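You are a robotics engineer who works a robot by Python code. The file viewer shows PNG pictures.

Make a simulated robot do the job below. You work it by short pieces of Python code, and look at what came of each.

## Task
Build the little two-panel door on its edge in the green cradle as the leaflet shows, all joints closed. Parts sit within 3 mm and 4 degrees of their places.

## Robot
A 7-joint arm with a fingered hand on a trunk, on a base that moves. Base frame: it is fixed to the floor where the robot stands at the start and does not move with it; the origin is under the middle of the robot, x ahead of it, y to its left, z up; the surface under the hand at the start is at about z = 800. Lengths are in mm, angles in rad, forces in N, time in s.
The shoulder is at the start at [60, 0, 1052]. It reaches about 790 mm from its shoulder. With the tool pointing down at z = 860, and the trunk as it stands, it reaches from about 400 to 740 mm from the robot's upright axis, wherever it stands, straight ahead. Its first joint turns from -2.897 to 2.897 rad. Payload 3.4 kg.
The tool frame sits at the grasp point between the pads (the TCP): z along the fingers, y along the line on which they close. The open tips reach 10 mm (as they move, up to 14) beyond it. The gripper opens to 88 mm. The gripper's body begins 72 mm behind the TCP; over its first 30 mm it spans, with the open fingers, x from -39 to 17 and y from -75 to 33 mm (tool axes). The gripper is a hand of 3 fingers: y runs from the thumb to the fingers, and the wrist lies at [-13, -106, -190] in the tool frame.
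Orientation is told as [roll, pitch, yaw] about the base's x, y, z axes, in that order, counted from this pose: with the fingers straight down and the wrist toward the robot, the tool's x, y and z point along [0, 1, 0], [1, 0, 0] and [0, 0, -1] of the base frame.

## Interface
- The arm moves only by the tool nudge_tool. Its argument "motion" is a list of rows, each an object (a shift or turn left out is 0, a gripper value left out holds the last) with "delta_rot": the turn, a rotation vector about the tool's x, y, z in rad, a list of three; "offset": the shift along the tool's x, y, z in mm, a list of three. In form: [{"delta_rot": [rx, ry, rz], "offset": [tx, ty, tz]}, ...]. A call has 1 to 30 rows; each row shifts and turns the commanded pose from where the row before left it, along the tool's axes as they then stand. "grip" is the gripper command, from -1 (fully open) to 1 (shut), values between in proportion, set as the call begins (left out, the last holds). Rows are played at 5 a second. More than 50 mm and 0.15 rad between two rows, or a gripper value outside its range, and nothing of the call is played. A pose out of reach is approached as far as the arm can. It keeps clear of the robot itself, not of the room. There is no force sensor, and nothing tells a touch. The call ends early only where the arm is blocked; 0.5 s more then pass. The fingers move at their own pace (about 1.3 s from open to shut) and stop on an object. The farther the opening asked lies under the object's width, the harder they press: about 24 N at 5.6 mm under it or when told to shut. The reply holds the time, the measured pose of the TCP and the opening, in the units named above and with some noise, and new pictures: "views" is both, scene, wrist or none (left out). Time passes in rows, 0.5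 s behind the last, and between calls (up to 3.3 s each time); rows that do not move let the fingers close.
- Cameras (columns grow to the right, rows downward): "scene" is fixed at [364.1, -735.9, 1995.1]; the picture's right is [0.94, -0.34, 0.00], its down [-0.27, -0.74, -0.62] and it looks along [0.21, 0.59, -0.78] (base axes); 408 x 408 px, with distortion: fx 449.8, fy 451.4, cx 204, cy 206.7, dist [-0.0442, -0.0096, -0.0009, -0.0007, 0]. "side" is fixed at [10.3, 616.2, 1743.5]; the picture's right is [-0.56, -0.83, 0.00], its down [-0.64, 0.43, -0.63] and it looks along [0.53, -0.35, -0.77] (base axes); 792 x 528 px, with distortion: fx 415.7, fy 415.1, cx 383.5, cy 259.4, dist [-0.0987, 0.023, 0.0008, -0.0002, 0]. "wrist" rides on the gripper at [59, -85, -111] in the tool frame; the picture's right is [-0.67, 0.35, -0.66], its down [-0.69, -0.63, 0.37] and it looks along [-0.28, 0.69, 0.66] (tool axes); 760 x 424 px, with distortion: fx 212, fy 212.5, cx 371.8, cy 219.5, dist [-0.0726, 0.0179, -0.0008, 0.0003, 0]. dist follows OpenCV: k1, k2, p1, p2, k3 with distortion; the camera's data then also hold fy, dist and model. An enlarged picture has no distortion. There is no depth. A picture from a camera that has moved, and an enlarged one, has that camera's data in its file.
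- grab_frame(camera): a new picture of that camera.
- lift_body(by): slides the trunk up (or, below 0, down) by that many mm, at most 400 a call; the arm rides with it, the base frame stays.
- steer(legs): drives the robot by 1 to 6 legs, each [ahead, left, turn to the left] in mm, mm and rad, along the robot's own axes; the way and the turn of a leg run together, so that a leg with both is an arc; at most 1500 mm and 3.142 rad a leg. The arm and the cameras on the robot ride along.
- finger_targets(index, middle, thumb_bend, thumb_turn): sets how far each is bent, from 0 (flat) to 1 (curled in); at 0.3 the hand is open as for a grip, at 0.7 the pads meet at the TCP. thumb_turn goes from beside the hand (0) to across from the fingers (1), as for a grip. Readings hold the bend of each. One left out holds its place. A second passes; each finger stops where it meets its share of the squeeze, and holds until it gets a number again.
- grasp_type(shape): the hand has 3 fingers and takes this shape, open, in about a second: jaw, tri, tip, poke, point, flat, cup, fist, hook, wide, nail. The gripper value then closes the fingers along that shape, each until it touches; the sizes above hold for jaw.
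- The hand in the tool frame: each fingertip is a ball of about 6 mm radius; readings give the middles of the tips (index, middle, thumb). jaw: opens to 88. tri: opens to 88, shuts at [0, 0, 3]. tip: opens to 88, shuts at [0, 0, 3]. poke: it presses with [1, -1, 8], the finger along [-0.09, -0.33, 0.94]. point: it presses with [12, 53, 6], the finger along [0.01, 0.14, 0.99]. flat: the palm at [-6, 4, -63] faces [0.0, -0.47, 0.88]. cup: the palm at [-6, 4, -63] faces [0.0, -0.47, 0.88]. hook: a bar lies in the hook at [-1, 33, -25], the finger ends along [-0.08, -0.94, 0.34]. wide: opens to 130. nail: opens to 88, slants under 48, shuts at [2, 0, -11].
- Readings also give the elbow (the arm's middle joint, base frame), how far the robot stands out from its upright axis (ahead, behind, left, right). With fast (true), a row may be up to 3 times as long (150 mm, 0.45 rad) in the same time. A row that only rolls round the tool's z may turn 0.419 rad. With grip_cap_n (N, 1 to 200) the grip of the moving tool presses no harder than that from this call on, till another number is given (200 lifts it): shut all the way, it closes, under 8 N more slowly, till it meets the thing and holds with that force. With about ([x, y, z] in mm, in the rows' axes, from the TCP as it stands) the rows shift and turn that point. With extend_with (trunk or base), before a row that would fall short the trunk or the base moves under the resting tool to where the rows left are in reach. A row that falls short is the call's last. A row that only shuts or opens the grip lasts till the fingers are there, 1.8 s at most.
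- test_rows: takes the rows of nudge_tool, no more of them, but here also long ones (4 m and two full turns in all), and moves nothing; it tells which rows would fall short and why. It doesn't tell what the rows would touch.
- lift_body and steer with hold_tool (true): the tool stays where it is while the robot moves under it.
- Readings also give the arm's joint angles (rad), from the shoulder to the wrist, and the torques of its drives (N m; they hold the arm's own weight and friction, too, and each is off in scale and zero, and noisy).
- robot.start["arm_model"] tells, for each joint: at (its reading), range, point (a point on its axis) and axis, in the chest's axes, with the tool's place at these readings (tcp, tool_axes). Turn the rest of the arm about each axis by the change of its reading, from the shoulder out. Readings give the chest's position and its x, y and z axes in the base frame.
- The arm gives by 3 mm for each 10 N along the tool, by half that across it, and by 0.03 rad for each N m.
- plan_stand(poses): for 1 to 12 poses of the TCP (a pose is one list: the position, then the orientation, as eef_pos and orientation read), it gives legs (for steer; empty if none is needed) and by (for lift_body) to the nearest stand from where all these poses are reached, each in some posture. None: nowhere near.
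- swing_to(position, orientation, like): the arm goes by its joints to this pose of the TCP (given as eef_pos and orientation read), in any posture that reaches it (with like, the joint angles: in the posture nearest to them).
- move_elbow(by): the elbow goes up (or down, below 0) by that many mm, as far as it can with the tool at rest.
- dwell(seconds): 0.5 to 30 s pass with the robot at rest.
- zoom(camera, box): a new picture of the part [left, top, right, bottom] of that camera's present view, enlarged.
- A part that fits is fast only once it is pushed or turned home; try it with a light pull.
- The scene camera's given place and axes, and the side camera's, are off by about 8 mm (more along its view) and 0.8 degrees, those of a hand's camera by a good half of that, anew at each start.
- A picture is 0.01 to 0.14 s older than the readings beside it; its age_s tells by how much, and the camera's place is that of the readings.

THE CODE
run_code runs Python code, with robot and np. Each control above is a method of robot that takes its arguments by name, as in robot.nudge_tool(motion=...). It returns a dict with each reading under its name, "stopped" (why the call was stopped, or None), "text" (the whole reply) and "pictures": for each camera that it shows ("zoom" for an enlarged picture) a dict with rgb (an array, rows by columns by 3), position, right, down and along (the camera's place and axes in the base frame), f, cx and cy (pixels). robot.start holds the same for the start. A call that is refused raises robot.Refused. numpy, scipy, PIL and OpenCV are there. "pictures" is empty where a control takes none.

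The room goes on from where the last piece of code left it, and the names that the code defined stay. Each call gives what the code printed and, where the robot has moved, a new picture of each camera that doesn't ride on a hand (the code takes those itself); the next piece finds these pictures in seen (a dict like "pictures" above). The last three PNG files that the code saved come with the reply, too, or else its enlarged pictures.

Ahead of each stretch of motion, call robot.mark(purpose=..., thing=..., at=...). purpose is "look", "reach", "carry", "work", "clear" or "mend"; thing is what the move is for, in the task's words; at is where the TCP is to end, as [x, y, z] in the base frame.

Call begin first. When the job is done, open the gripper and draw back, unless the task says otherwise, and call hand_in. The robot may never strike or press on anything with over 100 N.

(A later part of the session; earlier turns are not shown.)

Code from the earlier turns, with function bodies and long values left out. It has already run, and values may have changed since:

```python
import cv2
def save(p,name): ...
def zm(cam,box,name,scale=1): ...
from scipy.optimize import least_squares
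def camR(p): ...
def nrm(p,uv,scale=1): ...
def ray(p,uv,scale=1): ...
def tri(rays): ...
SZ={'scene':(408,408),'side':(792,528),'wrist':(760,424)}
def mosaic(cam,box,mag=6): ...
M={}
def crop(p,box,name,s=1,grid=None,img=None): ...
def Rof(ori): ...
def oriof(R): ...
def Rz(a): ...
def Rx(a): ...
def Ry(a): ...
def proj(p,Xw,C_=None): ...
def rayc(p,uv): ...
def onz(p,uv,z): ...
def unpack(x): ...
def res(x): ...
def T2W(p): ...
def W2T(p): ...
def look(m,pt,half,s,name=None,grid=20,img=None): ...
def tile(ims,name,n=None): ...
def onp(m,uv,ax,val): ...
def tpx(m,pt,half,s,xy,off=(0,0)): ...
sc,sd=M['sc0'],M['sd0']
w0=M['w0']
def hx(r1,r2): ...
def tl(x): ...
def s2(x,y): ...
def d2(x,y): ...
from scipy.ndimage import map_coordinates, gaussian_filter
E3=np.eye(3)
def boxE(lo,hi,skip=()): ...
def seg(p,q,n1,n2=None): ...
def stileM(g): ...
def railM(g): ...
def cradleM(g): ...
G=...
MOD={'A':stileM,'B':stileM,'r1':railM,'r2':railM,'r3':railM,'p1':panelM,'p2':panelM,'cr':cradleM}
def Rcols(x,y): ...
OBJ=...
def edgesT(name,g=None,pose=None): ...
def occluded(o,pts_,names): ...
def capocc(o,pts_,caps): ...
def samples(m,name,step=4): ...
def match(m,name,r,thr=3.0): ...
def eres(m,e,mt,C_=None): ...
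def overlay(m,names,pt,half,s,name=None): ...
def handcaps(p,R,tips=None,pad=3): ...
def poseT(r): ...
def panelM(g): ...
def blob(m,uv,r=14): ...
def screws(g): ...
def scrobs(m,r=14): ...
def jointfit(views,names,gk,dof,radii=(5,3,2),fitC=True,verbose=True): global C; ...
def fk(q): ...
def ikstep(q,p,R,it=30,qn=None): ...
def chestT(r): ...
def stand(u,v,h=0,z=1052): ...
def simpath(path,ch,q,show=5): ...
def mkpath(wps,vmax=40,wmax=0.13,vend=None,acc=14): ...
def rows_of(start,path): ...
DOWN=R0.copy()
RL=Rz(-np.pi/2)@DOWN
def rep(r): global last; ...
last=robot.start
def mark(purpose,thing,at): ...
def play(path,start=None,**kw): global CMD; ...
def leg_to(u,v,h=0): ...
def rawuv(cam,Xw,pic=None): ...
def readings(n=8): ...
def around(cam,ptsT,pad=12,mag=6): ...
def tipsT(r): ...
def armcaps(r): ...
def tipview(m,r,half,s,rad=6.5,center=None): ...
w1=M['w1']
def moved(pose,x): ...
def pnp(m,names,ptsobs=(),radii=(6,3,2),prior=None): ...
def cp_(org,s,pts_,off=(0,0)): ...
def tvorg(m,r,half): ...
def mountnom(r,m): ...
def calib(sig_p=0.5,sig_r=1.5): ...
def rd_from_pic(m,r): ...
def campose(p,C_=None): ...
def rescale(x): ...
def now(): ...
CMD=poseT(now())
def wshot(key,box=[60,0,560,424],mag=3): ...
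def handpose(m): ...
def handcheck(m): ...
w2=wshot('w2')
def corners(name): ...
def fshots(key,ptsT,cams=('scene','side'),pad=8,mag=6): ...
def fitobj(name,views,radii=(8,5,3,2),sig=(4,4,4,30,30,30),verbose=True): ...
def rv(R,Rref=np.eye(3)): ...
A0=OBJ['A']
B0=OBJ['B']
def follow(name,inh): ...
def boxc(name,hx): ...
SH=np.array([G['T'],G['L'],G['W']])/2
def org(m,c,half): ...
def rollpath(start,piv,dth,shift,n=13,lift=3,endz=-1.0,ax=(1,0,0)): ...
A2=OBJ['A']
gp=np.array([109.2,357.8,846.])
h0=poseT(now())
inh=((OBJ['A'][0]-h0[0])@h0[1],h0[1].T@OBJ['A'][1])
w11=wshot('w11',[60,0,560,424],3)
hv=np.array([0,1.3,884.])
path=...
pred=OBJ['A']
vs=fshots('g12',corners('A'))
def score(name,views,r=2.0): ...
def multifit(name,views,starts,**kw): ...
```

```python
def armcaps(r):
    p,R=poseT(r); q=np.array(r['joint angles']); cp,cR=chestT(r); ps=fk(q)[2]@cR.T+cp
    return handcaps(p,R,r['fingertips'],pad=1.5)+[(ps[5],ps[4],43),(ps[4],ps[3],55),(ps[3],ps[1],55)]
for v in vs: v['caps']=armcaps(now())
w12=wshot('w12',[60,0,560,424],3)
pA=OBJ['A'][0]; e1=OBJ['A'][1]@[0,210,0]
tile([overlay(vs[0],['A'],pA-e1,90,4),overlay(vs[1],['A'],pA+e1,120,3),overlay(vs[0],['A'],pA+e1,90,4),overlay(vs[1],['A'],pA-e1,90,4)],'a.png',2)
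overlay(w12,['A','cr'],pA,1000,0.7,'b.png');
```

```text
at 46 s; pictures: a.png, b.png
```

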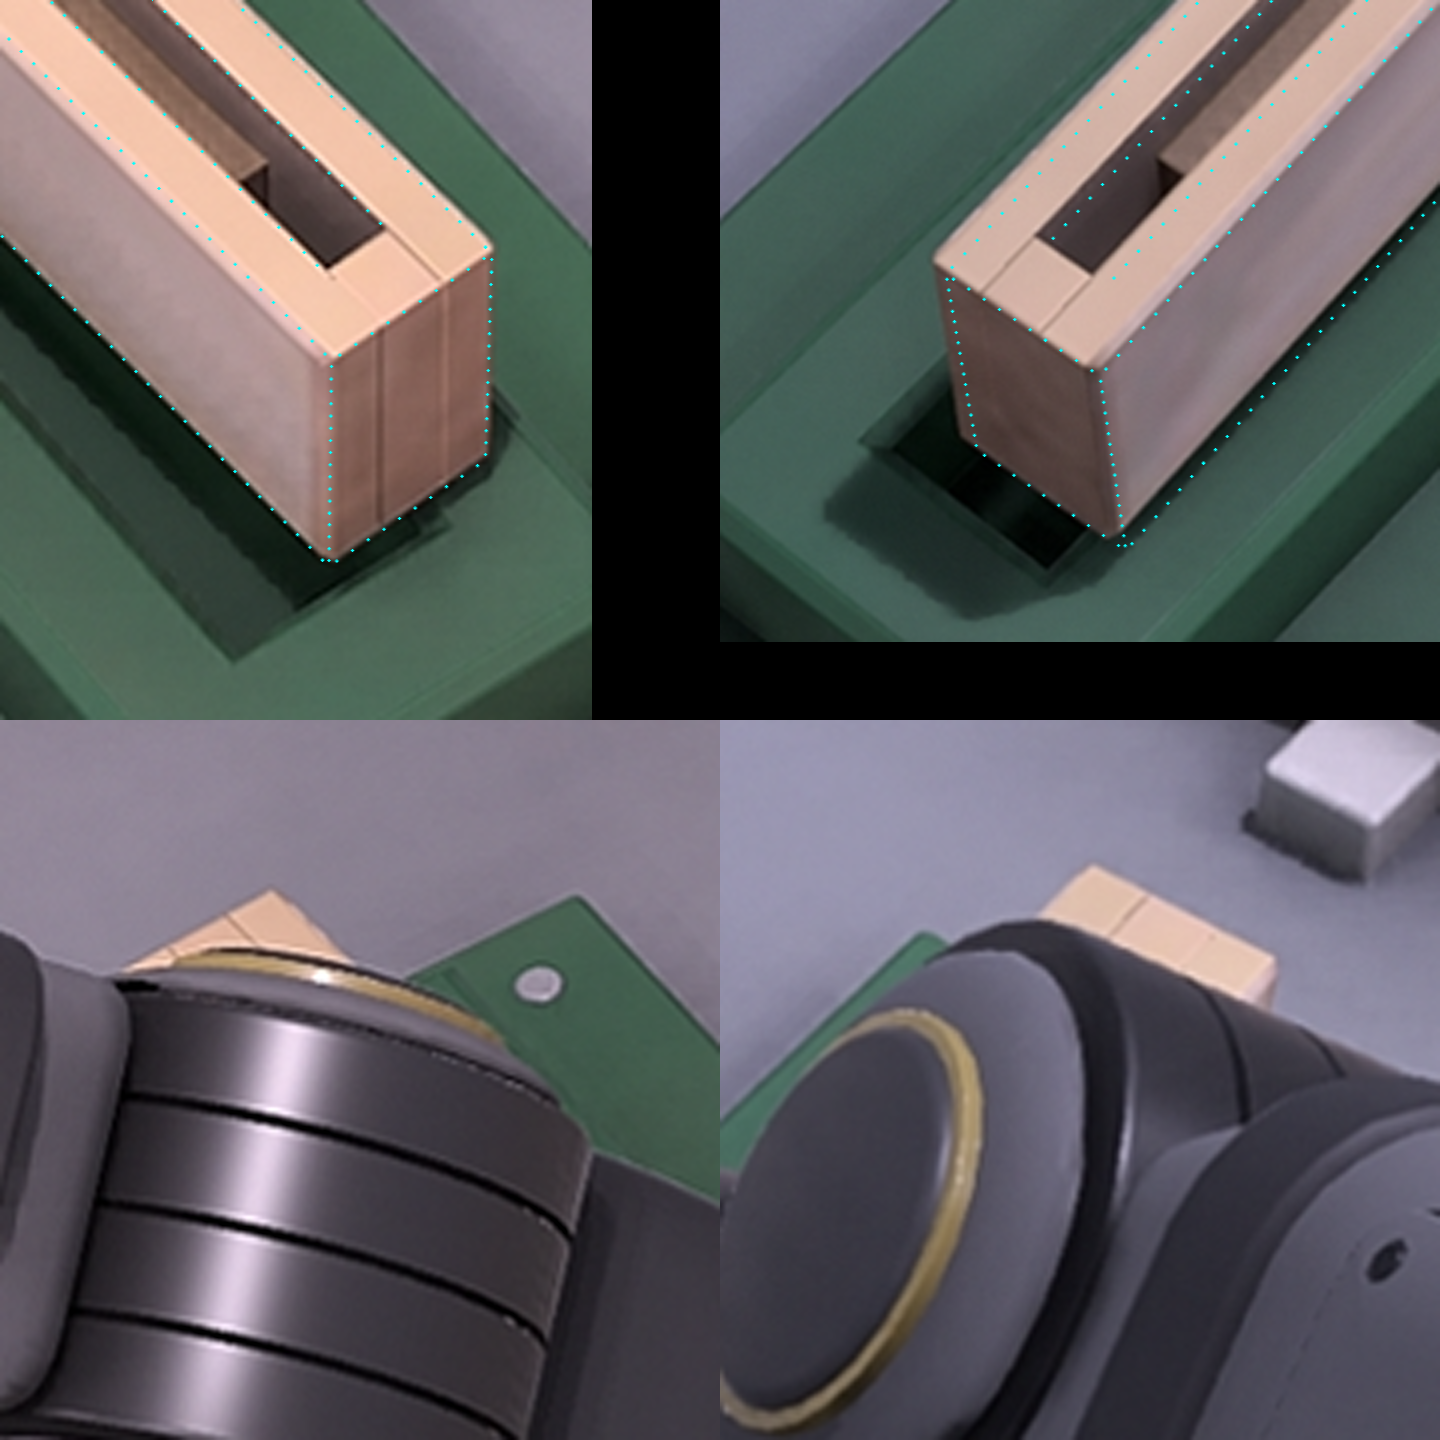

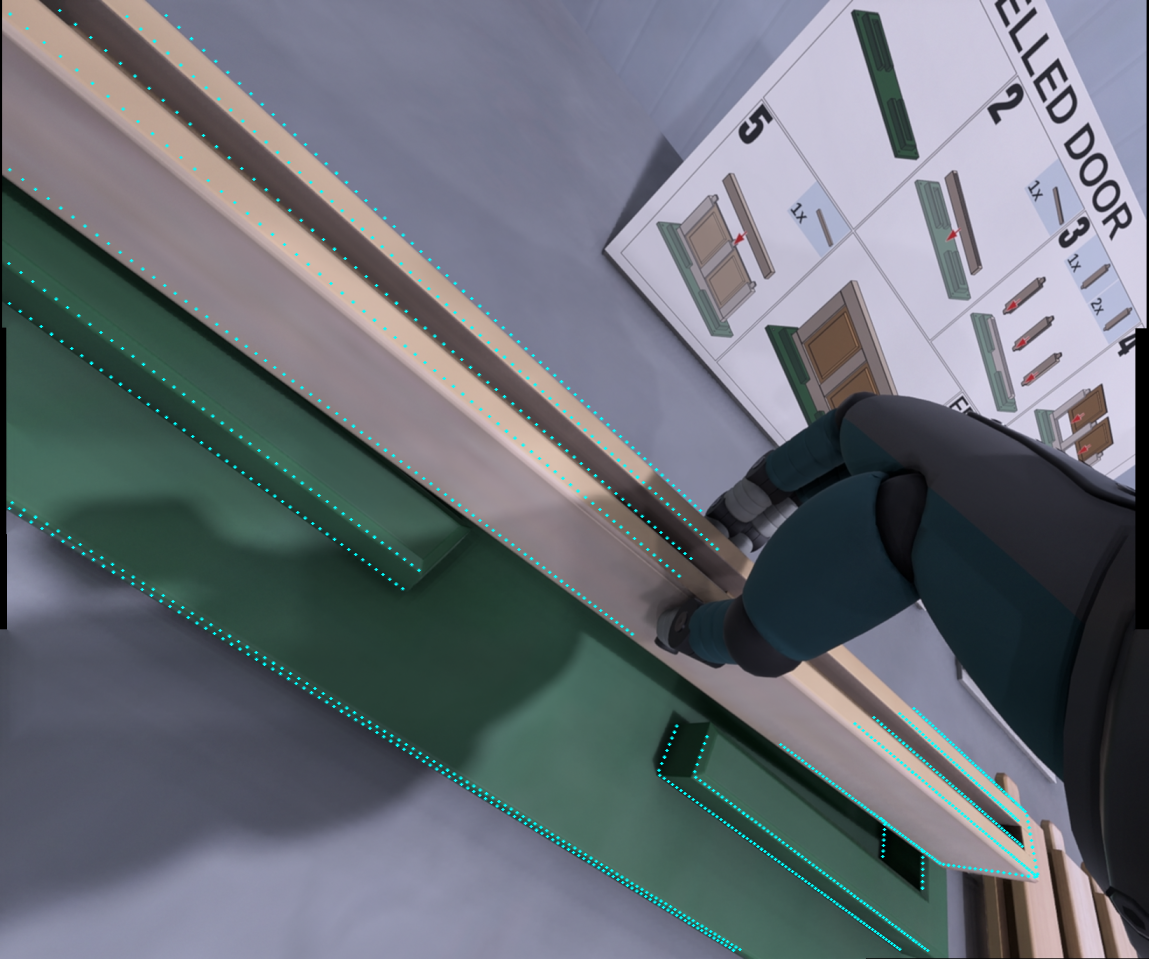

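```python
def smatch(m,name,r,thr=0.012):
    if 'wood' not in m:
        a=gaussian_filter(m['rgb'].astype(np.float32),(1,1,0)); m['wood']=np.clip((2*a[...,0]-a[...,1]-a[...,2])/(a.sum(2)+40),-0.04,0.12); m['valid']=(m['rgb'].max(2)>0).astype(np.float32)
    e,I,Tt,Pp,uv=samples(m,name); o=W2T(campose(m)[0])
    if len(I)==0: return I,Tt,uv
    v=o-Pp; sil=(np.einsum('ij,ij->i',e[I,2],v)*np.einsum('ij,ij->i',e[I,3],v))<0
    I,Tt,Pp,uv=I[sil],Tt[sil],Pp[sil],uv[sil]
    if len(I)==0: return I,Tt,uv
    dd=e[I,1]-e[I,0]; dd/=np.linalg.norm(dd,axis=1)[:,None]
    t=proj(m,T2W(Pp+dd))-uv; t/=np.linalg.norm(t,axis=1)[:,None]; n=np.c_[-t[:,1],t[:,0]]
    n*=np.sign(np.einsum('ij,ij->i',proj(m,T2W(Pp+e[I,2]+e[I,3]))-uv,n))[:,None]
    s=np.arange(-r-2,r+2.01,0.5); al=np.arange(-3,3.1,1.5)
    q=uv[:,None,None,:]+n[:,None,None,:]*s[None,:,None,None]+t[:,None,None,:]*al[None,None,:,None]
    pr=map_coordinates(m['wood'],[q[...,1],q[...,0]],order=1).mean(2); va=map_coordinates(m['valid'],[q[...,1],q[...,0]],order=0).min((1,2))
    g=pr[:,:-8]-pr[:,8:]; ss=s[4:-4]; k=(g*np.exp(-0.5*(ss/(r*1.5))**2)).argmax(1); ok=(g[np.arange(len(k)),k]>thr*3)&(va>0)
    return I[ok],Tt[ok],(uv+n*ss[k][:,None])[ok]
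def coarse(name,views,radii=(24,14,8,5),sig=(5,5,5,40,40,40)):
    for r in radii:
        p0=OBJ[name]; mts=[(m,smatch(m,name,r*(2 if m['cam']=='wrist' else 1))) for m in views]
        def f(x):
            e=edgesT(name,None,moved(p0,x)); return np.r_[np.concatenate([eres(m,e,mt)*(0.5 if m['cam']=='wrist' else 1) for m,mt in mts]),x/np.array(sig)*3]
        s=least_squares(f,np.zeros(6),loss='cauchy',f_scale=max(1,r/4),x_scale=[1,1,1,5,5,5]); OBJ[name]=moved(p0,s.x)
    print('coarse',[len(mt[0]) for m,mt in mts],np.median(np.abs(s.fun)).round(2),OBJ[name][0])
w12.pop('poseT',None); pnp(w12,['cr'],[([219.6/1.0127,137/1.0127,803.7],np.array([604,250])/0.7)],radii=(8,5,3,2)); handcheck(w12)
coarse('A',vs); print(rv(OBJ['A'][1])); fitobj('A',vs,radii=(2.5,2)); print(rv(OBJ['A'][1]))
w12['w']=0.5
fitobj('A',vs+[w12],radii=(4,3,2)); print(rv(OBJ['A'][1])); print(boxc('A',SH))
pA=OBJ['A'][0]; e1=OBJ['A'][1]@[0,210,0]
tile([overlay(vs[0],['A'],pA-e1,90,4),overlay(vs[1],['A'],pA+e1,120,3),overlay(w12,['A','cr'],pA,1000,0.5)],'a.png',2)
```

```text
pts [-0.01 -1.03 -0.46 -0.52  0.32 -0.7 ] [0. 0.]
pnp n 290 med 0.36 sd [0.38 0.39 0.2  1.24 1.98 0.38]
hand by picture [ -0.04   1.3  886.52] minus reading [-0.21  1.37  3.13] [ 4.63 -2.8   1.91]
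coarse [122, 123] 0.83 [  1.34  -3.28 870.42]
[-5.41 48.11 46.96]
A n [261, 225] med [np.float64(0.74), np.float64(1.09)] sd [0.19 0.6  0.39 5.7  3.64 2.48] pos [  0.5   -2.29 871.77]
[ 7.97 21.55 52.84]
A n [247, 199, 339] med [np.float64(0.64), np.float64(0.94), np.float64(0.53)] sd [0.13 0.22 0.17 0.97 2.56 0.76] pos [ -1.45  -1.07 874.88]
[ 6.97 12.41 54.79]
[[  -2.59 -220.65  851.09]
 [  -2.03 -220.95  895.77]
 [ -26.6   217.41  854.3 ]
 [ -26.03  217.11  898.97]
 [  23.13 -219.24  850.78]
 [  23.69 -219.54  895.45]
 [  -0.88  218.82  853.98]
 [  -0.31  218.52  898.66]]
at 46 s; pictures: a.png
```

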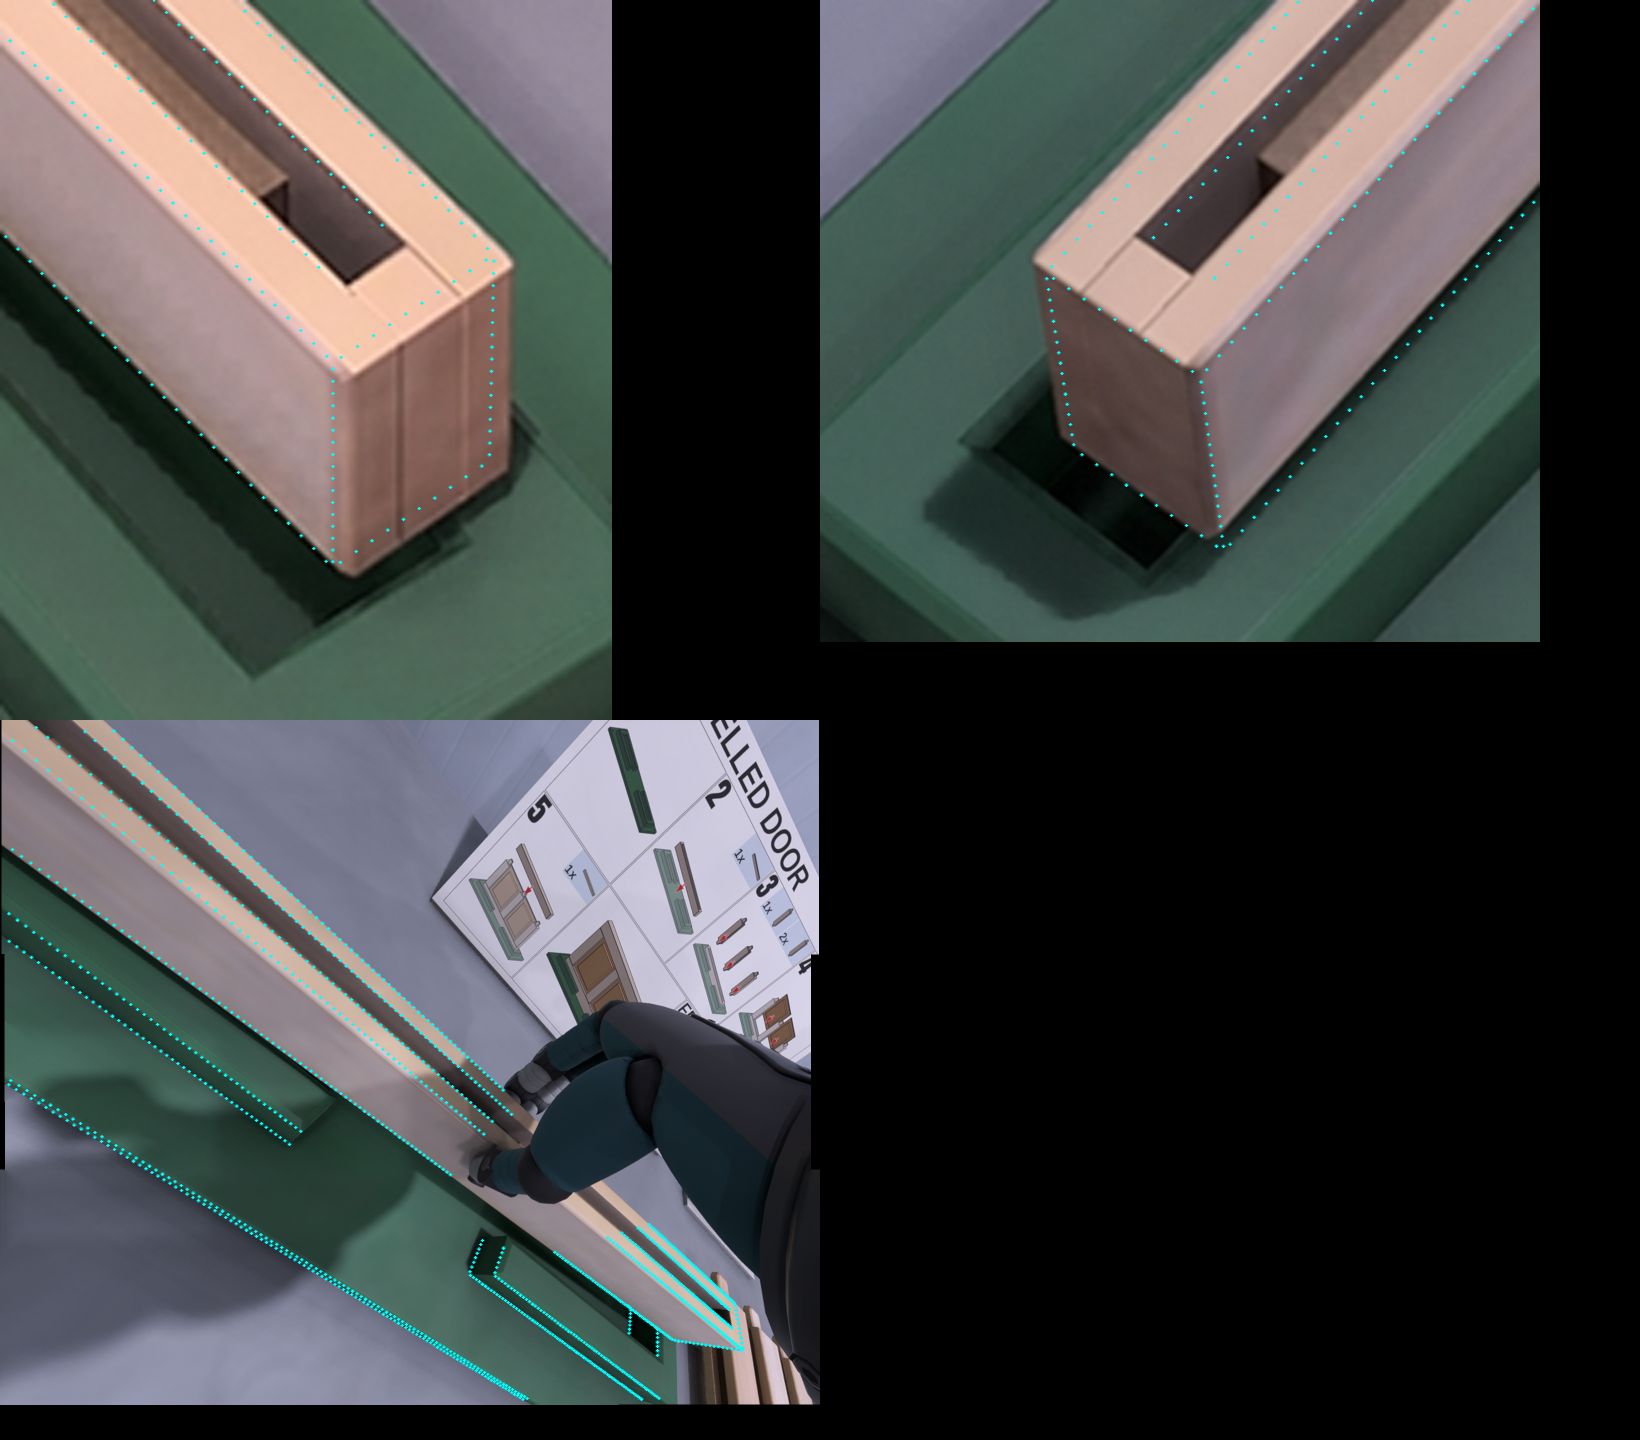

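```python
old=vs
vs=fshots('g13',corners('A'))
for a,b in zip(old,vs):
    print(a['rgb'].shape,b['rgb'].shape,a['cx'],b['cx'],a['cy'],b['cy'])
coarse('A',vs,radii=(10,6,4)); print(rv(OBJ['A'][1])); fitobj('A',vs,radii=(2.5,2)); print(rv(OBJ['A'][1]))
print(boxc('A',SH))
pA=OBJ['A'][0]; e1=OBJ['A'][1]@[0,210,0]
tile([overlay(vs[0],['A','cr'],pA-e1,90,4),overlay(vs[1],['A','cr'],pA+e1,120,3),overlay(vs[0],['A','cr'],pA+e1,90,4),overlay(vs[1],['A','cr'],pA-e1,90,4)],'a.png',2)
```

```text
(679, 589, 3) (660, 625, 3) 541.1836398083137 559.0292655745013 394.40838069764845 382.2773654296222
(810, 804, 3) (834, 804, 3) 362.8463030105512 356.74975353403676 304.296861533458 310.3807707943735
coarse [123, 124] 0.77 [  1.18  -2.91 870.82]
[-2.48 48.79 48.41]
A n [261, 228] med [np.float64(0.72), np.float64(1.09)] sd [0.19 0.6  0.39 5.69 3.48 2.46] pos [  0.37  -2.17 872.08]
[ 8.43 21.23 53.11]
[[  -1.34 -221.72  848.05]
 [  -0.38 -222.07  892.71]
 [ -24.59  216.37  851.99]
 [ -23.63  216.02  896.66]
 [  24.38 -220.35  847.51]
 [  25.34 -220.7   892.17]
 [   1.13  217.74  851.45]
 [   2.09  217.39  896.12]]
at 46 s; pictures: a.png
```

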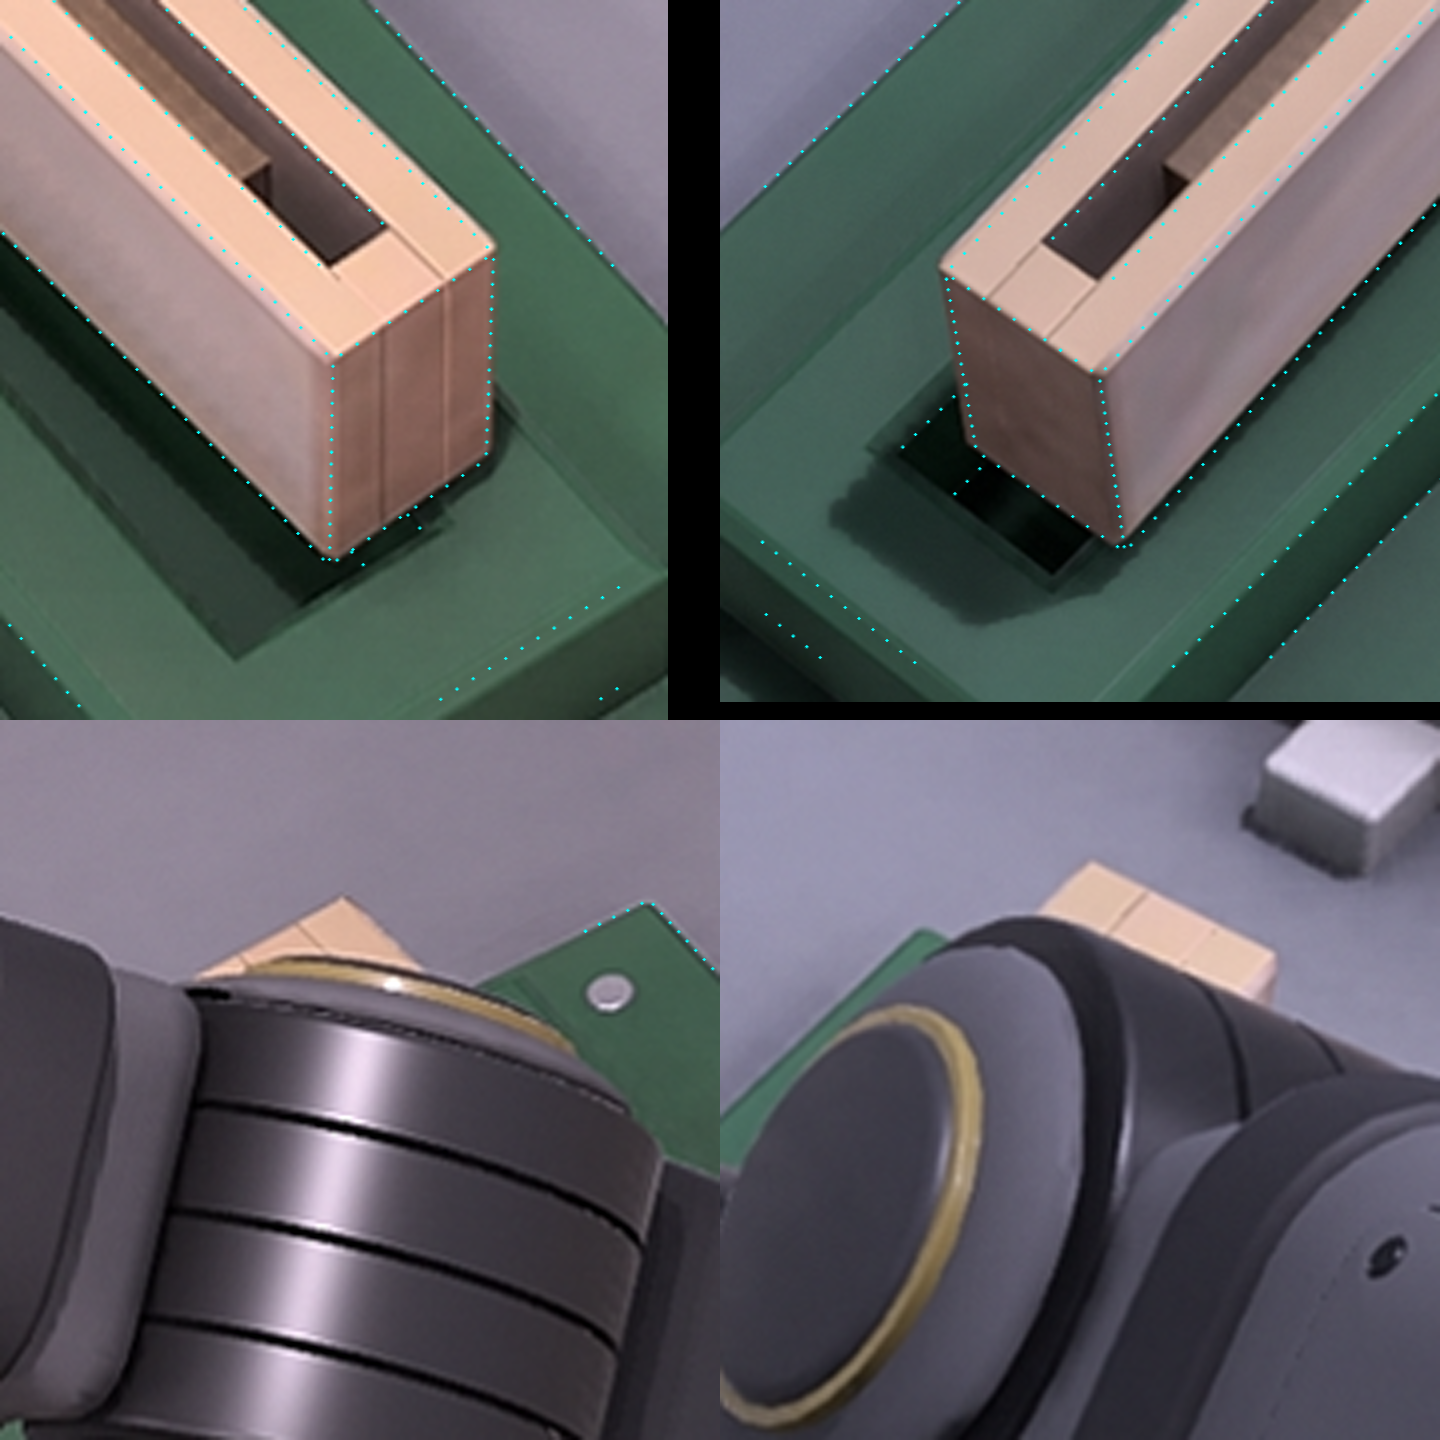

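```python
def seg(p,q,n1,n2=None,rho=0,w=1): return np.array([p,q,n1,n1 if n2 is None else n2,[rho,w,0]],float)
def boxE(lo,hi,rho=0,axis=0):
    lo=np.array(lo,float);hi=np.array(hi,float);out=[]
    for a in range(3):
        b,c=[i for i in range(3) if i!=a]
        for sb in (0,1):
            for sc_ in (0,1):
                p=lo.copy(); p[b]=(lo,hi)[sb][b]; p[c]=(lo,hi)[sc_][c]; q=p.copy(); q[a]=hi[a]
                p[a]+=1.5; q[a]-=1.5
                out.append(seg(p,q,E3[b]*(2*sb-1),E3[c]*(2*sc_-1),rho if a!=axis else 0))
    return out
G.update(rho=1.5,prho=1.5,trho=1.5)
def stileM(g):
    L,W,T=g['L']/2,g['W']/2,g['T']/2; gw=g['gw']/2; gl=g['gl']
    e=boxE([-T,-L,-W],[T,L,W],g['rho'])
    for s in (-1,1):
        e.append(seg([s*gw,-gl+1,W],[s*gw,gl-1,W],[0,0,1])); e.append(seg([-gw+1,s*gl,W],[gw-1,s*gl,W],[0,0,1]))
    return e,[([-T,-L,-W],[T,L,W])]
def railM(g):
    L,W,T=g['Lr']/2,g['W']/2,g['T']/2; tw,tt,tl_=g['tw']/2,g['tt']/2,g['tl']
    e=boxE([-T,-W,-L],[T,W,L],g['rho']); b=[([-T,-W,-L],[T,W,L])]
    for s in (-1,1):
        for a in (-1,1):
            for c in (-1,1): e.append(seg([a*tt,c*tw,s*(L+1)],[a*tt,c*tw,s*(L+tl_-5)],[a,0,0],[0,c,0],g['trho']))
            e.append(seg([a*tt,-tw+5,s*(L+tl_)],[a*tt,tw-5,s*(L+tl_)],[a,0,0],[0,0,s],g['trho']*2))
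        b.append(([-tt,-tw,min(s*L,s*(L+tl_-2))],[tt,tw,max(s*L,s*(L+tl_-2))]))
    return e,b
def panelM(g):
    W,H,T=g['pw']/2,g['ph']/2,g['pt']/2; m=g['pm']; F=g['pf']/2
    return boxE([-T,-W,-H],[T,W,H],g['prho']),[([-T,-W,-H],[T,W,H]),([-F,-W+m,-H+m],[F,W-m,H-m])]
MOD.update(A=stileM,B=stileM,r1=railM,r2=railM,r3=railM,p1=panelM,p2=panelM)
MOD['rack']=lambda g:([seg([0,0,0],[0,1,0],[0,0,-1])],[([194,-550,804],[210.5,-351,833]),([218.5,-550,804],[231,-351,833]),([267,-550,804],[280.5,-351,833])])
def edgesT(name,g=None,pose=None):
    e=np.array(MOD[name](g or G)[0]); p,R=pose or OBJ[name]; e[:,:4]=e[:,:4]@R.T; e[:,:2]+=p; return e
def epts(e,I,Tt,o):
    p=e[I,0]+(e[I,1]-e[I,0])*Tt[:,None]; d=e[I,1]-e[I,0]; d/=np.linalg.norm(d,axis=1)[:,None]
    n1,n2,rho=e[I,2],e[I,3],e[I,4,0][:,None]; v=o-p
    sil=((n1*v).sum(1)*(n2*v).sum(1))<0
    s=np.cross(d,v); s/=np.linalg.norm(s,axis=1)[:,None]; s*=np.sign((s*(n1+n2)).sum(1))[:,None]
    s=np.where(sil[:,None],s,(n1+n2)/np.sqrt(2))
    return p+rho*(s-n1-n2),d,np.where(sil|(rho[:,0]==0),1.0,0.35)
def samples(m,name,step=3):
    e=edgesT(name); o=W2T(campose(m)[0]); I=[];Tt=[]
    for i,(p,q,n1,n2,_) in enumerate(e):
        L=np.linalg.norm(q-p); n=max(2,int(L/(step if L>60 else step/2))); ts=(np.arange(n)+.5)/n
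        v=o-(p+q)/2; v/=np.linalg.norm(v)
        if max(n1@v,n2@v)<0.06: continue
        I+=[i]*n;Tt+=list(ts)
    I=np.array(I,int);Tt=np.array(Tt); P0=e[I,0]+(e[I,1]-e[I,0])*Tt[:,None]; Pp=epts(e,I,Tt,o)[0]
    ok=~occluded(o,P0,list(OBJ))
    if name=='cr' or m['cam']=='wrist': ok&=~capocc(o,Pp,m.get('caps',[]))
    oo,R=campose(m); ok&=((T2W(Pp)-oo)@R[:,2])>20
    uv=proj(m,T2W(Pp)); h,w=m['rgb'].shape[:2]; ok&=(uv[:,0]>12)&(uv[:,1]>12)&(uv[:,0]<w-12)&(uv[:,1]<h-12)
    if name!='cr':
        if 'woodd' not in m:
            a=gaussian_filter(m['rgb'].astype(np.float32),(1,1,0)); m['woodd']=cv2.dilate((((2*a[...,0]-a[...,1]-a[...,2])/(a.sum(2)+40))>0.045).astype(np.uint8),np.ones((7,7),np.uint8))
        inw=np.zeros(len(I),bool); inw[ok]=m['woodd'][uv[ok,1].round().astype(int),uv[ok,0].round().astype(int)]>0
        ok&=inw|~capocc(o,Pp,m.get('caps',[]))
    return e,I[ok],Tt[ok],Pp[ok],uv[ok]
def eres(m,e,mt,C_=None):
    I,Tt,uv=mt
    if len(I)==0: return np.zeros(0)
    p,d,w=epts(e,I,Tt,W2T(campose(m)[0]))
    a=proj(m,T2W(p)); t=proj(m,T2W(p+d))-a; t/=np.linalg.norm(t,axis=1)[:,None]
    return ((uv-a)[:,0]*-t[:,1]+(uv-a)[:,1]*t[:,0])*w
fitobj('A',vs,radii=(4,3,2,2)); print(rv(OBJ['A'][1])); print(boxc('A',SH))
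def edgestats(m,name,r=3):
    mt=match(m,name,r); e=edgesT(name); rr=eres(m,e,mt); e0=np.array(MOD[name](G)[0])
    for i in np.unique(mt[0]):
        k=mt[0]==i
        if k.sum()>4: print('  ',((e0[i,0]+e0[i,1])/2).round(1),k.sum(),np.percentile(rr[k],[20,50,80]))
for v in vs: print(v['cam']); edgestats(v,'A')
```

```text
A n [438, 345] med [np.float64(0.42), np.float64(0.67)] sd [0.09 0.12 0.17 0.94 2.48 0.57] pos [ -0.71  -1.7  872.25]
[11.62 37.17 58.93]
[[  -1.53 -221.19  847.61]
 [   0.15 -221.66  892.25]
 [ -27.27  216.74  853.19]
 [ -25.59  216.27  897.83]
 [  24.17 -219.67  846.66]
 [  25.84 -220.14  891.31]
 [  -1.57  218.27  852.24]
 [   0.1   217.8   896.88]]
scene
   [   0.  -219.4  -22.3] 15 [-0.28 -0.06  0.22]
   [   0.  -219.4   22.3] 15 [-0.36 -0.23  0.08]
   [  0.  219.4  22.3] 15 [-0.47 -0.06  0.1 ]
   [-12.9   0.  -22.3] 104 [-0.72 -0.25  0.2 ]
   [-12.9   0.   22.3] 27 [-1.11 -1.05  0.07]
   [12.9  0.  22.3] 101 [1.19 2.19 2.73]
   [ -12.9 -219.4    0. ] 27 [-0.07  0.18  0.47]
   [  12.9 -219.4    0. ] 26 [1.65 2.06 2.97]
   [-5.1  0.  22.3] 81 [-0.56 -0.25  0.16]
   [   0.  -208.3   22.3] 5 [0.23 0.27 0.28]
   [ 5.1  0.  22.3] 87 [-0.62 -0.16  0.25]
side
   [   0.  -219.4   22.3] 5 [-2.56  0.53  2.5 ]
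   [  0.  219.4 -22.3] 14 [0.   0.33 0.89]
   [  0.  219.4  22.3] 15 [-0.53 -0.06  0.47]
   [-12.9   0.  -22.3] 81 [-1.42  0.21  1.59]
   [-12.9   0.   22.3] 82 [-0.73 -0.3   0.27]
   [12.9  0.  22.3] 33 [0.51 1.43 2.73]
   [-12.9 219.4   0. ] 27 [-0.79 -0.63 -0.42]
   [-5.1  0.  22.3] 59 [-0.9   0.28  2.16]
   [ 5.1  0.  22.3] 63 [-1.48  0.45  2.19]
   [  0.  208.3  22.3] 5 [-0.83 -0.78 -0.57]
at 46 s; pictures: none, as the robot has not moved
```

```python
def sizefit(sets,gk,radii=(3,2,2),sig=2):
    """sets: list of [name,pose,views]"""
    keep=dict(OBJ)
    for r in radii:
        mts=[]
        for n,pose,views in sets:
            OBJ.update(keep); OBJ[n]=pose; mts.append([(m,match(m,n,r)) for m in views])
        g0=dict(G)
        def f(x):
            g=dict(g0); g.update({k:g0[k]+v for k,v in zip(gk,x)}); rr=[x[:len(gk)]/sig]
            for j,(n,pose,views) in enumerate(sets):
                d=x[len(gk)+6*j:len(gk)+6*j+6]; e=edgesT(n,g,moved(pose,d)); rr+=[eres(m,e,mt)*m.get('w',1) for m,mt in mts[j]]+[d/[4,4,4,30,30,30]]
            return np.concatenate(rr)
        s=least_squares(f,np.zeros(len(gk)+6*len(sets)),loss='cauchy',f_scale=0.6,x_scale='jac',max_nfev=30)
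        for k,v in zip(gk,s.x): G[k]=float(g0[k]+v)
        for j in range(len(sets)): sets[j][1]=moved(sets[j][1],s.x[len(gk)+6*j:len(gk)+6*j+6])
        print(r,np.median(np.abs(s.fun)).round(3),{k:round(G[k],2) for k in gk})
    OBJ.update(keep); return sets
G['rho']=0.6
Ah=OBJ['A']
for m in (w1,w2,w0): m['w']=0.5
sets=sizefit([['A',Ah,vs],['A',A0,[sc,sd,w0]],['B',B0,[sc,sd,w0]],['A',A2,[M['g9scene'],M['g9side']]]],['rho','T','W','L','gw','gl'],radii=(4,3,2,2))
OBJ['A']=sets[0][1]; print(OBJ['A'][0],rv(OBJ['A'][1])); print(boxc('A',SH)); print([s_[1][0] for s_ in sets])
for v in vs: print(v['cam']); edgestats(v,'A')
```

```text
4 0.195 {'rho': 1.18, 'T': 27.05, 'W': 44.86, 'L': 438.97, 'gw': 9.92, 'gl': 208.93}
3 0.186 {'rho': 1.36, 'T': 27.23, 'W': 44.91, 'L': 438.98, 'gw': 9.99, 'gl': 208.92}
2 0.17 {'rho': 1.4, 'T': 27.28, 'W': 44.91, 'L': 438.97, 'gw': 9.94, 'gl': 208.94}
2 0.168 {'rho': 1.42, 'T': 27.3, 'W': 44.92, 'L': 438.97, 'gw': 9.95, 'gl': 208.93}
[ -0.56  -1.95 872.65] [10.4  12.45 59.49]
[[  -0.68 -221.46  848.11]
 [  -0.11 -221.91  892.78]
 [ -26.73  216.47  852.83]
 [ -26.16  216.02  897.5 ]
 [  25.04 -219.93  847.79]
 [  25.61 -220.37  892.47]
 [  -1.02  218.    852.52]
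 [  -0.45  217.55  897.19]]
[array([ -0.56,  -1.95, 872.65]), array([109.81, 384.53, 827.07]), array([109.81, 474.36, 827.01]), array([108.03, 358.94, 835.71])]
scene
   [   0.  -219.5  -22.5] 16 [-0.27 -0.16 -0.04]
   [   0.  -219.5   22.5] 16 [0.08 0.13 0.24]
   [  0.  219.5  22.5] 16 [-0.22 -0.08 -0.04]
   [-13.6   0.  -22.5] 104 [-0.41 -0.19  0.03]
   [-13.6   0.   22.5] 81 [-0.71 -0.67 -0.62]
   [13.6  0.  22.5] 100 [0.07 0.61 0.86]
   [ -13.6 -219.5    0. ] 27 [0.22 0.33 0.45]
   [  13.6 -219.5    0. ] 27 [-0.04 -0.01  0.45]
   [-5.   0.  22.5] 82 [-0.42 -0.27 -0.11]
   [   0.  -208.9   22.5] 5 [-0.25 -0.23 -0.18]
   [ 5.   0.  22.5] 87 [-0.28 -0.06  0.14]
side
   [  0.  219.5 -22.5] 16 [-0.23 -0.02  0.47]
   [  0.  219.5  22.5] 16 [-0.71 -0.33  0.07]
   [-13.6   0.  -22.5] 80 [-1.21  0.39  1.75]
   [-13.6   0.   22.5] 79 [-0.14  0.3   0.7 ]
   [13.6  0.  22.5] 47 [-1.16  1.28  2.53]
   [-13.6 219.5   0. ] 5 [-0.01  0.22  0.39]
   [-5.   0.  22.5] 52 [-0.92  0.51  2.07]
   [ 5.   0.  22.5] 62 [-1.05  0.96  2.43]
   [  0.  208.9  22.5] 5 [-0.08  0.02  0.1 ]
at 46 s; pictures: none, as the robot has not moved
```

```python
SH=np.array([G['T'],G['L'],G['W']])/2
m=vs[1]; mt=match(m,'A',4); e=edgesT('A'); rr=eres(m,e,mt); e0=np.array(MOD['A'](G)[0])
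for i in np.unique(mt[0]):
    k=mt[0]==i
    if k.sum()>30: print(((e0[i,0]+e0[i,1])/2).round(1),(mt[1][k][::6]*439-219.5).round(),rr[k][::6])
Ah=OBJ['A']
for v in vs+[w12]:
    OBJ['A']=Ah; fitobj('A',[v],radii=(5,3,2),sig=(1,1,1,5,10,20)); print(v['cam'],rv(OBJ['A'][1]),v['age_s'])
OBJ['A']=Ah
```

```text
[-13.6   0.  -22.5] [-61. -42. -24.  -6.  12.  30.  48.  67.  85. 103. 121. 139. 191. 209.] [ 0.26 -2.42  1.38 -1.31 -0.7   0.1   0.71  1.5   2.05  2.81  3.5   4.1   0.77  1.79]
[-13.6   0.   22.5] [-218. -151. -133.  -45.    3.   21.   39.   58.   76.   94.  112.  130.  148.  167.  185.  203.] [-1.32  1.14  0.24  0.03  0.09  0.43  0.67 -0.47 -0.21  0.02  0.29  0.52  0.77  1.    1.28  1.48]
[13.6  0.  22.5] [-194.  -85.   -9.    9.   27.   45.   64.   82.  100.  118.] [-2.6   3.08 -2.23 -0.2   1.04  1.37  2.24  2.94  3.44  4.12]
[-5.   0.  22.5] [-186.  -78.    2.   21.   40.   59.   78.   97.  116.  135.  154.] [ 2.56 -2.62 -1.08 -0.25  0.36  0.6   1.31  1.95  2.78  3.43  4.09]
[ 5.   0.  22.5] [-199.  -17.    2.   21.   40.   59.   78.   97.  116.  135.  202.] [-1.93  1.73 -1.33 -0.63  0.37  0.9   1.62  2.32  3.08  3.91  2.45]
A n [558] med [np.float64(0.2)] sd [0.36 0.65 0.9  1.37 2.07 0.75] pos [ -1.54  -3.32 874.61]
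scene [ 8.13 10.02 60.1 ] 0.042
A n [517] med [np.float64(0.24)] sd [0.31 0.38 0.7  1.47 1.75 0.75] pos [ -3.41   0.04 878.03]
side [ 9.96  5.06 41.78] 0.1
A n [472] med [np.float64(0.15)] sd [0.16 0.82 0.19 1.03 2.2  0.74] pos [ -2.22  -1.37 875.83]
wrist [13.68  6.34 60.26] 0.046
at 46 s; pictures: none, as the robot has not moved
```

```python
r=rep(robot.dwell(seconds=2))
follow('A',inh); pred=OBJ['A']
vs=fshots('g14',corners('A'))
coarse('A',vs); fitobj('A',vs,radii=(4,3,2)); print(rv(OBJ['A'][1])); Ah=OBJ['A']
for v in vs:
    OBJ['A']=Ah; fitobj('A',[v],radii=(3,2),sig=(1,1,1,5,10,20)); print(v['cam'],rv(OBJ['A'][1]),v['age_s'])
OBJ['A']=Ah; print(boxc('A',SH))
tile([overlay(v,['A'],OBJ['A'][0],h,800/(2*h)) for v,h in zip(vs,(400,450))],'a.png')
```

```text
t 47.8 stopped None | T pos [  0.11   1.04 882.7 ] | width 17.6 bend [0.62, 0.61, 0.6, 1.0] | q [ 1.62  0.78  0.87  1.71 -0.05  0.49 -0.99] | tq [ -0.03 -11.23   4.31  -5.08   0.3   -0.4    0.05]
   tips [[1.3, 14.5, 2.7], [-11.4, 16.0, 2.8], [-1.1, -19.2, 1.6]] base [-412.17  333.33] 0.008 chest z 1051.3
coarse [218, 233] 1.04 [ -1.78  -2.   874.57]
A n [392, 467] med [np.float64(1.03), np.float64(0.53)] sd [0.09 0.07 0.11 0.54 2.87 0.56] pos [ -1.3   -2.3  873.81]
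[-1.11  5.27 14.65]
A n [559] med [np.float64(0.22)] sd [0.42 0.77 1.06 1.5  2.05 0.71] pos [ -1.01  -2.64 874.25]
scene [-0.75  5.64 -2.56] 0.044
A n [512] med [np.float64(0.23)] sd [0.32 0.39 0.7  1.48 1.79 0.76] pos [ -2.8    0.12 878.19]
side [ 6.33  2.82 22.47] 0.102
[[ -11.85 -221.98  851.66]
 [ -11.61 -221.93  896.57]
 [ -18.28  216.94  851.18]
 [ -18.05  216.99  896.1 ]
 [  15.44 -221.58  851.51]
 [  15.68 -221.53  896.43]
 [   9.01  217.34  851.04]
 [   9.24  217.39  895.96]]
at 48 s; pictures: scene, side, a.png
```

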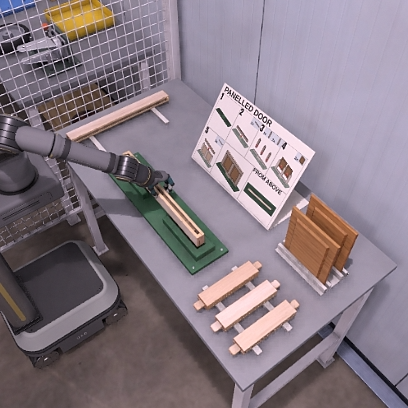

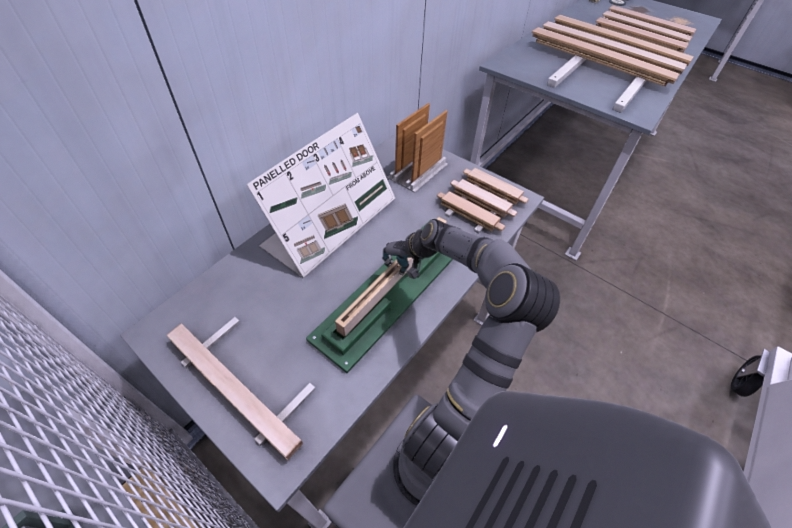

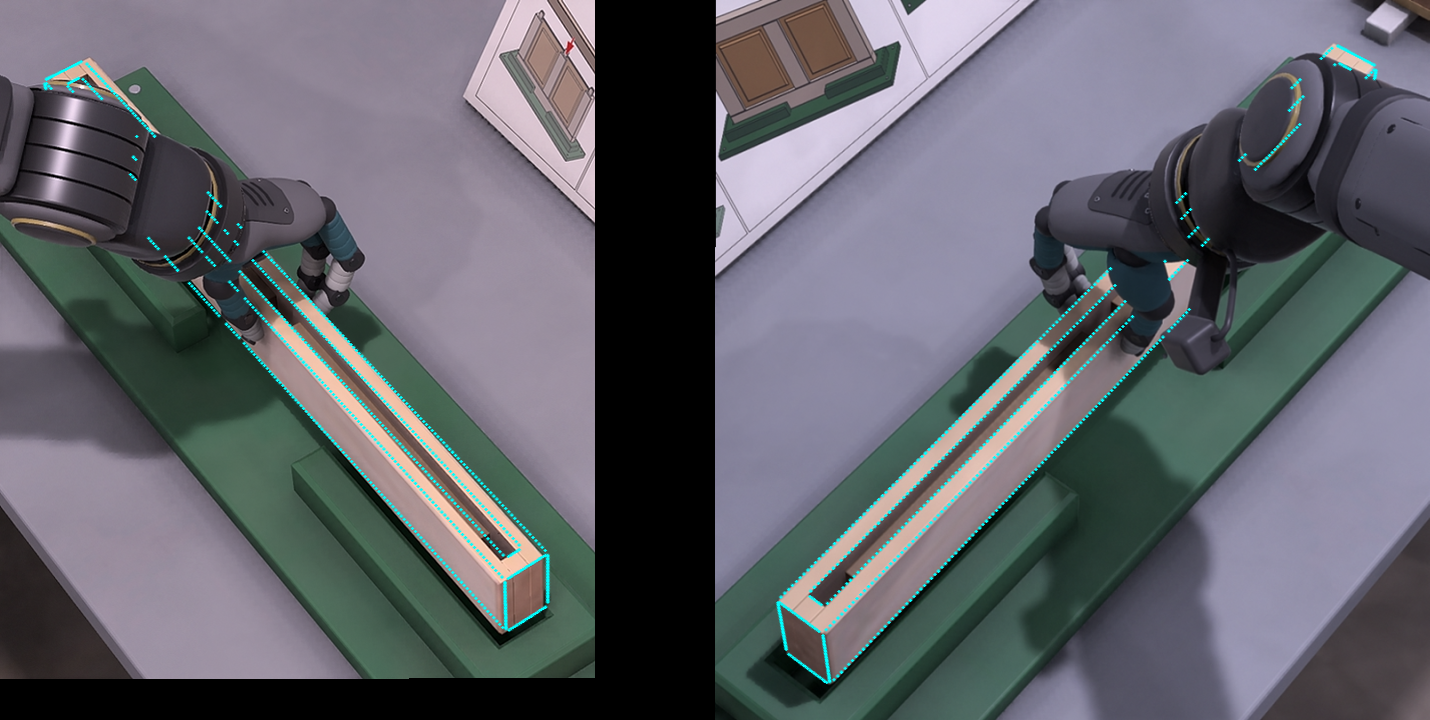

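```python
Amid=(np.array([-1.5,-2.2,874.3]),Ry(0.006))
def quickyaw(name,ref,cams=(('scene',-1),('side',1))):
    out=[]
    for cam,sg in cams:
        uv=rawuv(cam,T2W(ref[0]+ref[1]@[0,sg*165,0]))[0]; W,H=SZ[cam]; tw,th=W/5,H/5
        p=robot.zoom(camera=cam,box=[int(uv[0]-tw/2),int(uv[1]-th/2),int(uv[0]+tw/2),int(uv[1]+th/2)])['pictures']['zoom']; p=dict(p); p['cam']=cam; p['caps']=caps_
        best=[]
        for y0 in np.arange(-90,91,3):
            OBJ[name]=moved(ref,np.array([0,0,0,0,0,y0])); mt=smatch(p,name,5); e=eres(p,edgesT(name),mt); best.append((np.sum(np.exp(-0.5*(e/1.5)**2)),y0))
        OBJ[name]=moved(ref,np.array([0,0,0,0,0,max(best)[1]])); fitobj(name,[p],radii=(3,2),sig=(0.3,0.3,0.3,3,3,20),verbose=False)
        out.append((last['t']-p['age_s'],rv(OBJ[name][1],ref[1])[2]))
    return out
caps_=armcaps(now())
SW=[(45.8-.1,41.8),(45.8-.042,60.1),(45.8-.046,60.3),(47.8-.044,-2.6),(47.8-.102,22.5)]
print(quickyaw('A',Amid))
for d in (0.6,0.7,0.9,1.3):
    last=robot.dwell(seconds=d); q=quickyaw('A',Amid); SW+=q; print(q,last['fingertips'])
```

```text
[(47.756, np.float64(-1.427126304994793)), (47.698, np.float64(18.7847156356246))]
[(48.356, np.float64(-42.47265923375314)), (48.298, np.float64(-44.253446735660845))] [[1.3, 14.5, 2.7], [-11.4, 15.2, 2.8], [-1.1, -19.2, 1.6]]
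[(49.022, np.float64(-30.08943058776993)), (49.031, np.float64(-30.03418341222538))] [[1.3, 14.5, 2.7], [-10.6, 15.8, 2.8], [-1.1, -19.2, 1.6]]
[(49.955, np.float64(-17.657052986490495)), (49.896, np.float64(-19.63585230614531))] [[1.3, 14.5, 2.7], [-10.6, 15.8, 2.8], [-1.1, -19.2, 1.6]]
[(51.22, np.float64(-17.65107859481221)), (51.229, np.float64(-19.50576557285234))] [[1.3, 14.5, 2.7], [-10.6, 15.8, 2.8], [-1.1, -19.2, 1.6]]
at 51 s; pictures: scene, side, 376_zoom.png, 378_zoom.png, 379_zoom.png
```

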